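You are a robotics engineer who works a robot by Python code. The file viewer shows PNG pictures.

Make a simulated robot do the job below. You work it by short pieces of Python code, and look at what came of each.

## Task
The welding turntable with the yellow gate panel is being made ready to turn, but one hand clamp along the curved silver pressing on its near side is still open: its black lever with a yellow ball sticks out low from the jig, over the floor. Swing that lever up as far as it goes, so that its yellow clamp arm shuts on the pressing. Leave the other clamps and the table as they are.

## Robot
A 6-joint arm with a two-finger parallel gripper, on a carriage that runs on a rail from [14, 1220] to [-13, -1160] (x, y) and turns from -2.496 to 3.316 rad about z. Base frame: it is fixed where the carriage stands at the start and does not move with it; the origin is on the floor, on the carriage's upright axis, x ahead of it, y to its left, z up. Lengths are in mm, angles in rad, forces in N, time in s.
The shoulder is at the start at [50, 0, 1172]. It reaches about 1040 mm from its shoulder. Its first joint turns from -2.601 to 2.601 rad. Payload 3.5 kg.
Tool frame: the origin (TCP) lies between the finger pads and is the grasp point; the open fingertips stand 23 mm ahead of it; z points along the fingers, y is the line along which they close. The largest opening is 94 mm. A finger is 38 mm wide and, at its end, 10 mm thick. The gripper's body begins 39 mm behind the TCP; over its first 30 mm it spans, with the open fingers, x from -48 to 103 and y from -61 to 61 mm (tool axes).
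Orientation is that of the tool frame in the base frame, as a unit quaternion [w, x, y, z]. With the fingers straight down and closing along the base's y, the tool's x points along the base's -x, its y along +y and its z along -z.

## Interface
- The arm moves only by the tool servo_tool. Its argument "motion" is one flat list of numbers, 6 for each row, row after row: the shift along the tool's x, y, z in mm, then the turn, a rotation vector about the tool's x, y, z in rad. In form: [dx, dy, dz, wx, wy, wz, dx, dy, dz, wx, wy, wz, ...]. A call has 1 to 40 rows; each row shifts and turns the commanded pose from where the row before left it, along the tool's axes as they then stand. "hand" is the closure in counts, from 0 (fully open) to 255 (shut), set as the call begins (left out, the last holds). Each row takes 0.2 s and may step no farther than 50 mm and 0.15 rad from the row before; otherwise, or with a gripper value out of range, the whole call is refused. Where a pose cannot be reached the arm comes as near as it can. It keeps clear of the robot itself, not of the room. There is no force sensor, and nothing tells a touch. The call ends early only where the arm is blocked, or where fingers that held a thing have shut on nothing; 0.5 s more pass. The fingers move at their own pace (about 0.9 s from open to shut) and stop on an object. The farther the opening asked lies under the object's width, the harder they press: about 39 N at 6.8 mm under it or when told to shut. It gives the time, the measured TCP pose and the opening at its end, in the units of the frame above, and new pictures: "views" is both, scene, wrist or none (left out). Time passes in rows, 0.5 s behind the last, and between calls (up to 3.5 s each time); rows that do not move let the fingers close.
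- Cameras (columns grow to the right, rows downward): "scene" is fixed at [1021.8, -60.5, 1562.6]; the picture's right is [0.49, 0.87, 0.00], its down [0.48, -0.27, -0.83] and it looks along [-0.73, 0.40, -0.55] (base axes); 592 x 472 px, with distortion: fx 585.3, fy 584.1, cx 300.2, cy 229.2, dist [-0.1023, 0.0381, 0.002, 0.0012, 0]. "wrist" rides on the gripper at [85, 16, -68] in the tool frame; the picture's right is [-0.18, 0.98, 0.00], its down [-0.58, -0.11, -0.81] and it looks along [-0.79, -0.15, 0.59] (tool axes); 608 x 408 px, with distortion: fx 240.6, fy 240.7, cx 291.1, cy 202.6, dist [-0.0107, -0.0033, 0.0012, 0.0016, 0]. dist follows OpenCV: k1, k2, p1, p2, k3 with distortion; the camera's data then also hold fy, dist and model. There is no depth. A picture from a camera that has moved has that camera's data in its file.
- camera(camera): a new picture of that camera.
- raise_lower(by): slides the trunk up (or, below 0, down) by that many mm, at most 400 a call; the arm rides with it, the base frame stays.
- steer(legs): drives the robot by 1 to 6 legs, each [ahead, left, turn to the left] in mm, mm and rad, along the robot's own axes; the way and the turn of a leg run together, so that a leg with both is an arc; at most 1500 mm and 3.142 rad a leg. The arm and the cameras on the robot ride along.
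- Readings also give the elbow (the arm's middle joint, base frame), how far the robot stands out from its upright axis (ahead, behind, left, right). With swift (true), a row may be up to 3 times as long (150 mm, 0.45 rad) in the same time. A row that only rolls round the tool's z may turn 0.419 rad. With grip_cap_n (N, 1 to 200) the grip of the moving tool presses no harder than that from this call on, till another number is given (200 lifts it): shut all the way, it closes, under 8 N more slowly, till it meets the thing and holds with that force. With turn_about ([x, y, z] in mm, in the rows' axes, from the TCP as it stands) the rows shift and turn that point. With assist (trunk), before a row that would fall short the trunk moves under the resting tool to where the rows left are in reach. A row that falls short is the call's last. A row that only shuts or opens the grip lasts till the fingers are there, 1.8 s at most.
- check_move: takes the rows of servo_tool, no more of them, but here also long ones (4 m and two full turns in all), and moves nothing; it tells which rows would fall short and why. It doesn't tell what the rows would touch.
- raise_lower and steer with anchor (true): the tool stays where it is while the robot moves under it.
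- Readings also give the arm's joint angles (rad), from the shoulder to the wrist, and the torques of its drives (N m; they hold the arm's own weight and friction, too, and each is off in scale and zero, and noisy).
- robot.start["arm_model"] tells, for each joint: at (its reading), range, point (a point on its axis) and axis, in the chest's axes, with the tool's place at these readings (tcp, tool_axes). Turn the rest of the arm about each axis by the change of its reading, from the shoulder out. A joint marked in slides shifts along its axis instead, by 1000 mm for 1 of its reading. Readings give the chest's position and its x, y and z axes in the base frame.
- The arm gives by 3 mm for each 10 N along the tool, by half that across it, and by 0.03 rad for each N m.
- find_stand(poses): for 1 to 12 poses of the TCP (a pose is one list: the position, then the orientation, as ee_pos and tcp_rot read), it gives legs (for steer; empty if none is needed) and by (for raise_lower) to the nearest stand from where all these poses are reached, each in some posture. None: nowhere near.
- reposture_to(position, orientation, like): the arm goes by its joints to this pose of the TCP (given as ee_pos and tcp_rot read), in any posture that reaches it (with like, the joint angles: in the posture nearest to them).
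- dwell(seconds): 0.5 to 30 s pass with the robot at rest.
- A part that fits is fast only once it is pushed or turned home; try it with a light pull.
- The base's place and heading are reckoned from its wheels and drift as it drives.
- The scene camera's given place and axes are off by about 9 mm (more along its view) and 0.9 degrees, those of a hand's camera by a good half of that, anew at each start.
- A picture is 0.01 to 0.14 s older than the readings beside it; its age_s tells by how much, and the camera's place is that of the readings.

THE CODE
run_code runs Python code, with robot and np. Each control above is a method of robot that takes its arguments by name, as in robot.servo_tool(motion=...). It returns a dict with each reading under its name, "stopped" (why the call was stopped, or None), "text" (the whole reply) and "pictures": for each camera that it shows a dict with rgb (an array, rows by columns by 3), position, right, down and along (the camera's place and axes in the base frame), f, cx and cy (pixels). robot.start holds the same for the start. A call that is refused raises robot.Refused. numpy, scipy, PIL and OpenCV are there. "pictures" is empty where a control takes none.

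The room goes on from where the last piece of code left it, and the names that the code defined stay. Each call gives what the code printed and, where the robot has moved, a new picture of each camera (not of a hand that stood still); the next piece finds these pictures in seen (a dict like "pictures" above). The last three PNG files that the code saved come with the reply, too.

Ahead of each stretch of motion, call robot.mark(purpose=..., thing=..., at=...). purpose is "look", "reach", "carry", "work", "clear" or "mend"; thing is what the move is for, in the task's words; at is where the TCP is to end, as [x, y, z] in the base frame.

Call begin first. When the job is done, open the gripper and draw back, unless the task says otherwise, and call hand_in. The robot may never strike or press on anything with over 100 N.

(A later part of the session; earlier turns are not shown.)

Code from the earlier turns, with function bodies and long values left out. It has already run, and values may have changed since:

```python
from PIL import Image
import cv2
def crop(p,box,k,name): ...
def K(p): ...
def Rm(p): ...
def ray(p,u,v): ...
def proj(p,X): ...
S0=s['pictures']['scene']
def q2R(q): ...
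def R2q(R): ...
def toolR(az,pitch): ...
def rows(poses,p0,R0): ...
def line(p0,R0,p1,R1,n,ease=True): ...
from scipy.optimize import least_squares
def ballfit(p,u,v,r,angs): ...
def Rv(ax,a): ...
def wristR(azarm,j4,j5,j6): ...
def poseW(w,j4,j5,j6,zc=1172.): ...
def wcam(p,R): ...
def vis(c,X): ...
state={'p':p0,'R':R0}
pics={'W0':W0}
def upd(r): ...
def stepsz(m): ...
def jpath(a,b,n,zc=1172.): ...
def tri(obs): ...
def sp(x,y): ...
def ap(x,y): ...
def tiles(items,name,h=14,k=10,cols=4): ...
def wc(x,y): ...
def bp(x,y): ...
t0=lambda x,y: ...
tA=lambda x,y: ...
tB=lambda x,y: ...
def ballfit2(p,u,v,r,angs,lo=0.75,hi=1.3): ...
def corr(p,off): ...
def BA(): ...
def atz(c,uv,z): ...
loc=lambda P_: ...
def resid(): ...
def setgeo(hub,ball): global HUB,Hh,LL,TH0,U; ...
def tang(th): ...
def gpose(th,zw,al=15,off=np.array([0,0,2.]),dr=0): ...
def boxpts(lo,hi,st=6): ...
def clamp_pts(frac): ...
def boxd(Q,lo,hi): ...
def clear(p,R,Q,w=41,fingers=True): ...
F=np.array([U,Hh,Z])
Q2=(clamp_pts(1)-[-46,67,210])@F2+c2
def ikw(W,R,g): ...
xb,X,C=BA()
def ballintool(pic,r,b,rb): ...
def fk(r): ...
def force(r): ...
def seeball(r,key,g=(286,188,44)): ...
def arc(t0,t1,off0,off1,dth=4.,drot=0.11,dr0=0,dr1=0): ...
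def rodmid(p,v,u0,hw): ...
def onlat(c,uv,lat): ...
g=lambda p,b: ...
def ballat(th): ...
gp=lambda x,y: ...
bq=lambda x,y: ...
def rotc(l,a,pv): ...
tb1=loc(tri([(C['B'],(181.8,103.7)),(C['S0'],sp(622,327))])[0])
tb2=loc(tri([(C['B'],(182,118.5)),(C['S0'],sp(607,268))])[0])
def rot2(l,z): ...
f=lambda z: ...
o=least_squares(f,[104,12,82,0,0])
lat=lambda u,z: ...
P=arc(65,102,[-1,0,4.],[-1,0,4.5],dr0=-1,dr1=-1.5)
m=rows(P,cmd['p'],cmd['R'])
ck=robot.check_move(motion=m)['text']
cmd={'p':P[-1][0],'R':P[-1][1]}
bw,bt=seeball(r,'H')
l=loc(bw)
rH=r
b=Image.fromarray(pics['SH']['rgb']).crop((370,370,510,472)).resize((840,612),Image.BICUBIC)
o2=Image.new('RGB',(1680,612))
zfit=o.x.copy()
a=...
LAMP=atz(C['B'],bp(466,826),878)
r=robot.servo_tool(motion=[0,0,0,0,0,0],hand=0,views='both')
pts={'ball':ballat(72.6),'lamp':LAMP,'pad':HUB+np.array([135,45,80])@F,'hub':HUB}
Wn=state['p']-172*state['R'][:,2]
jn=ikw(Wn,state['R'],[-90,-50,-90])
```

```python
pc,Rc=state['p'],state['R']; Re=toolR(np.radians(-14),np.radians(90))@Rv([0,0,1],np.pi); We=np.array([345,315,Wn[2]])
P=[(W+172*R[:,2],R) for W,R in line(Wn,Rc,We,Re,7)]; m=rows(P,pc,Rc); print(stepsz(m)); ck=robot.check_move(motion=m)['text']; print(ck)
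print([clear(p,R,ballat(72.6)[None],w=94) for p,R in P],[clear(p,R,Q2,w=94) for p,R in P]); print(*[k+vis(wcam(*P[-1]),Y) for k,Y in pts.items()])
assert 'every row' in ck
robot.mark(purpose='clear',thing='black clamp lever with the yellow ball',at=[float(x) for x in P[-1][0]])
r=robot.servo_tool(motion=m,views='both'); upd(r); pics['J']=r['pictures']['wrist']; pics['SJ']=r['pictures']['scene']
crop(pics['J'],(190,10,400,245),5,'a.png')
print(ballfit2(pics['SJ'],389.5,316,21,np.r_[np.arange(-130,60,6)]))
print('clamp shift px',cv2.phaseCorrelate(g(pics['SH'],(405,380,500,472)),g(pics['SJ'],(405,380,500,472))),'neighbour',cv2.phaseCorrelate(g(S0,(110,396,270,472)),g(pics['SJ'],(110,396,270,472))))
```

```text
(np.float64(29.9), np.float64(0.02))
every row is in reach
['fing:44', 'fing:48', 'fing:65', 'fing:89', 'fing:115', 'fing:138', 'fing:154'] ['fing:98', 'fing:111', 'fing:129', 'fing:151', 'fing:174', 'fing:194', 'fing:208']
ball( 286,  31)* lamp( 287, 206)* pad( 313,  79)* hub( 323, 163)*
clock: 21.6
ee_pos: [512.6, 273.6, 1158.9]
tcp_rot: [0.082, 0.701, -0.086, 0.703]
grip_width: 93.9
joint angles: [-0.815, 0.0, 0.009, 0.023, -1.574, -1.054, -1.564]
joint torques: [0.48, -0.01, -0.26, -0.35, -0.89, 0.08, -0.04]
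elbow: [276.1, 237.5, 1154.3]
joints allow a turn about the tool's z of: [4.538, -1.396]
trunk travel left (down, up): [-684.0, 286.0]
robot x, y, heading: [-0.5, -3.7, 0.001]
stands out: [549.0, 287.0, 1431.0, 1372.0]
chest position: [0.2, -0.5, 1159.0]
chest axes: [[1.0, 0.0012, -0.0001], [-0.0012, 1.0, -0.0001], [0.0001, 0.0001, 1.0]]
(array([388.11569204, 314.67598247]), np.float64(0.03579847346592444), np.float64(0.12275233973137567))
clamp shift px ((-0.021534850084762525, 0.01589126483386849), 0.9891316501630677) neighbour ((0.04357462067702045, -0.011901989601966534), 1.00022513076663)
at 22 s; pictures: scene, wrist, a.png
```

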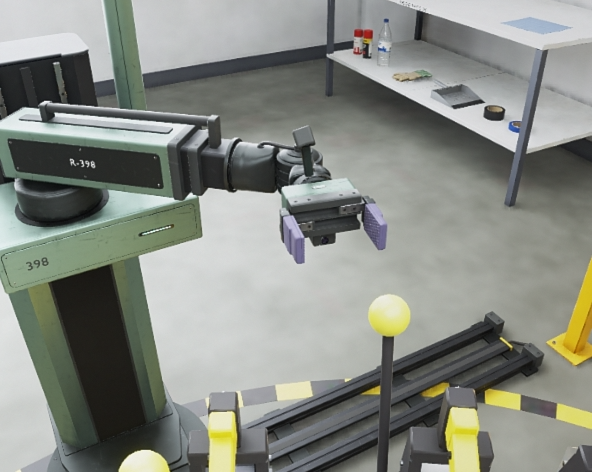

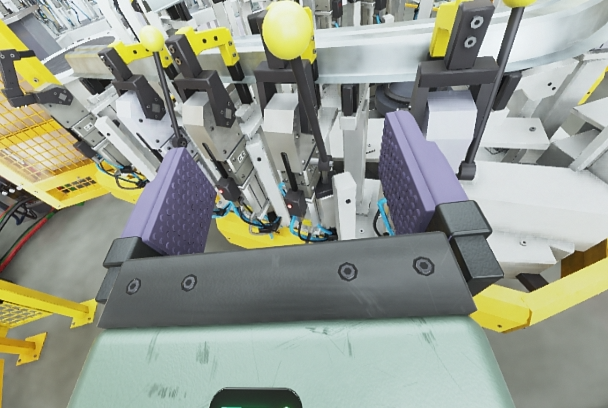

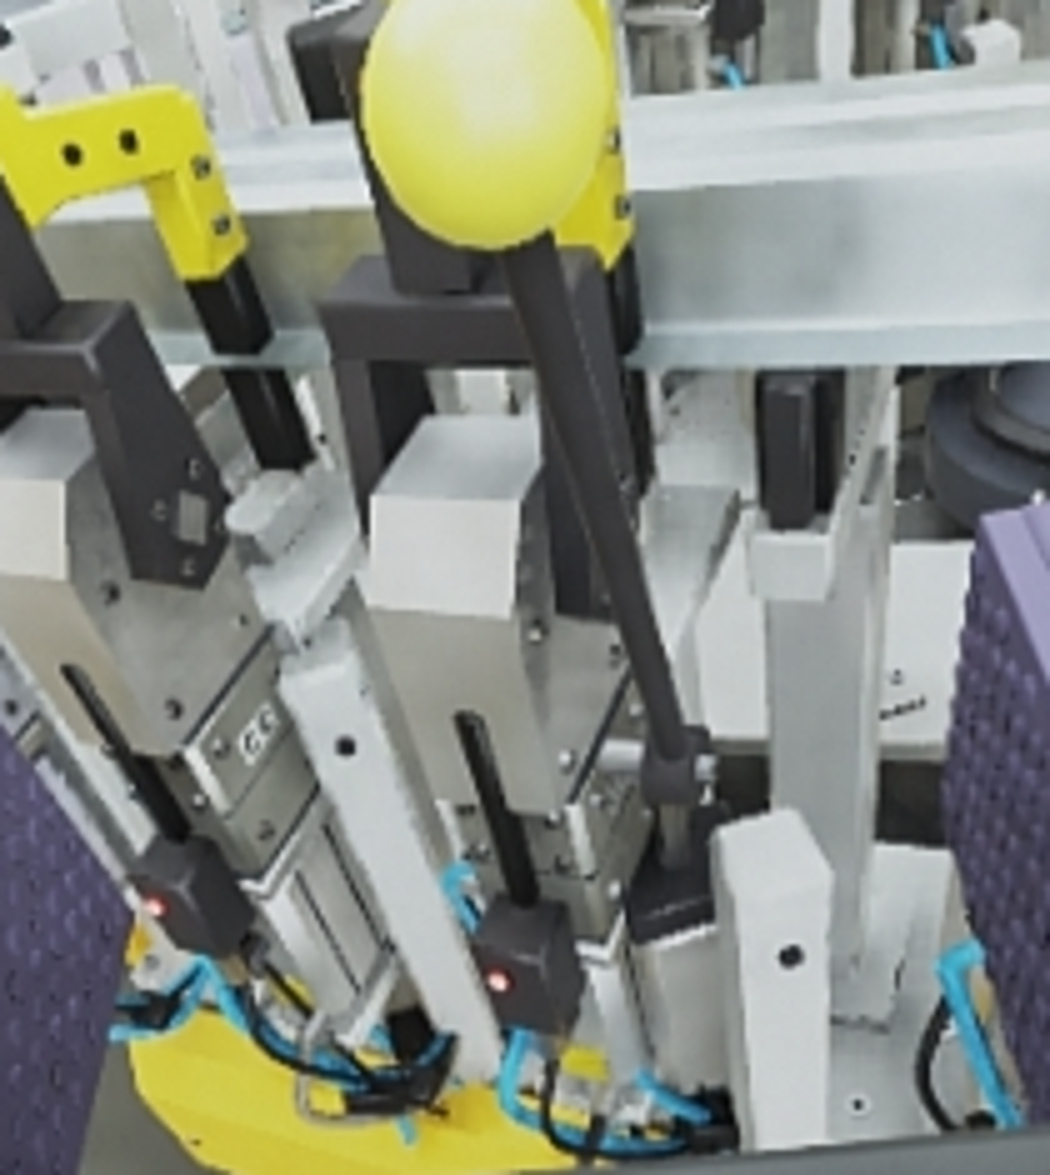

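Request:
hand_in()

```text
Handed in.
```

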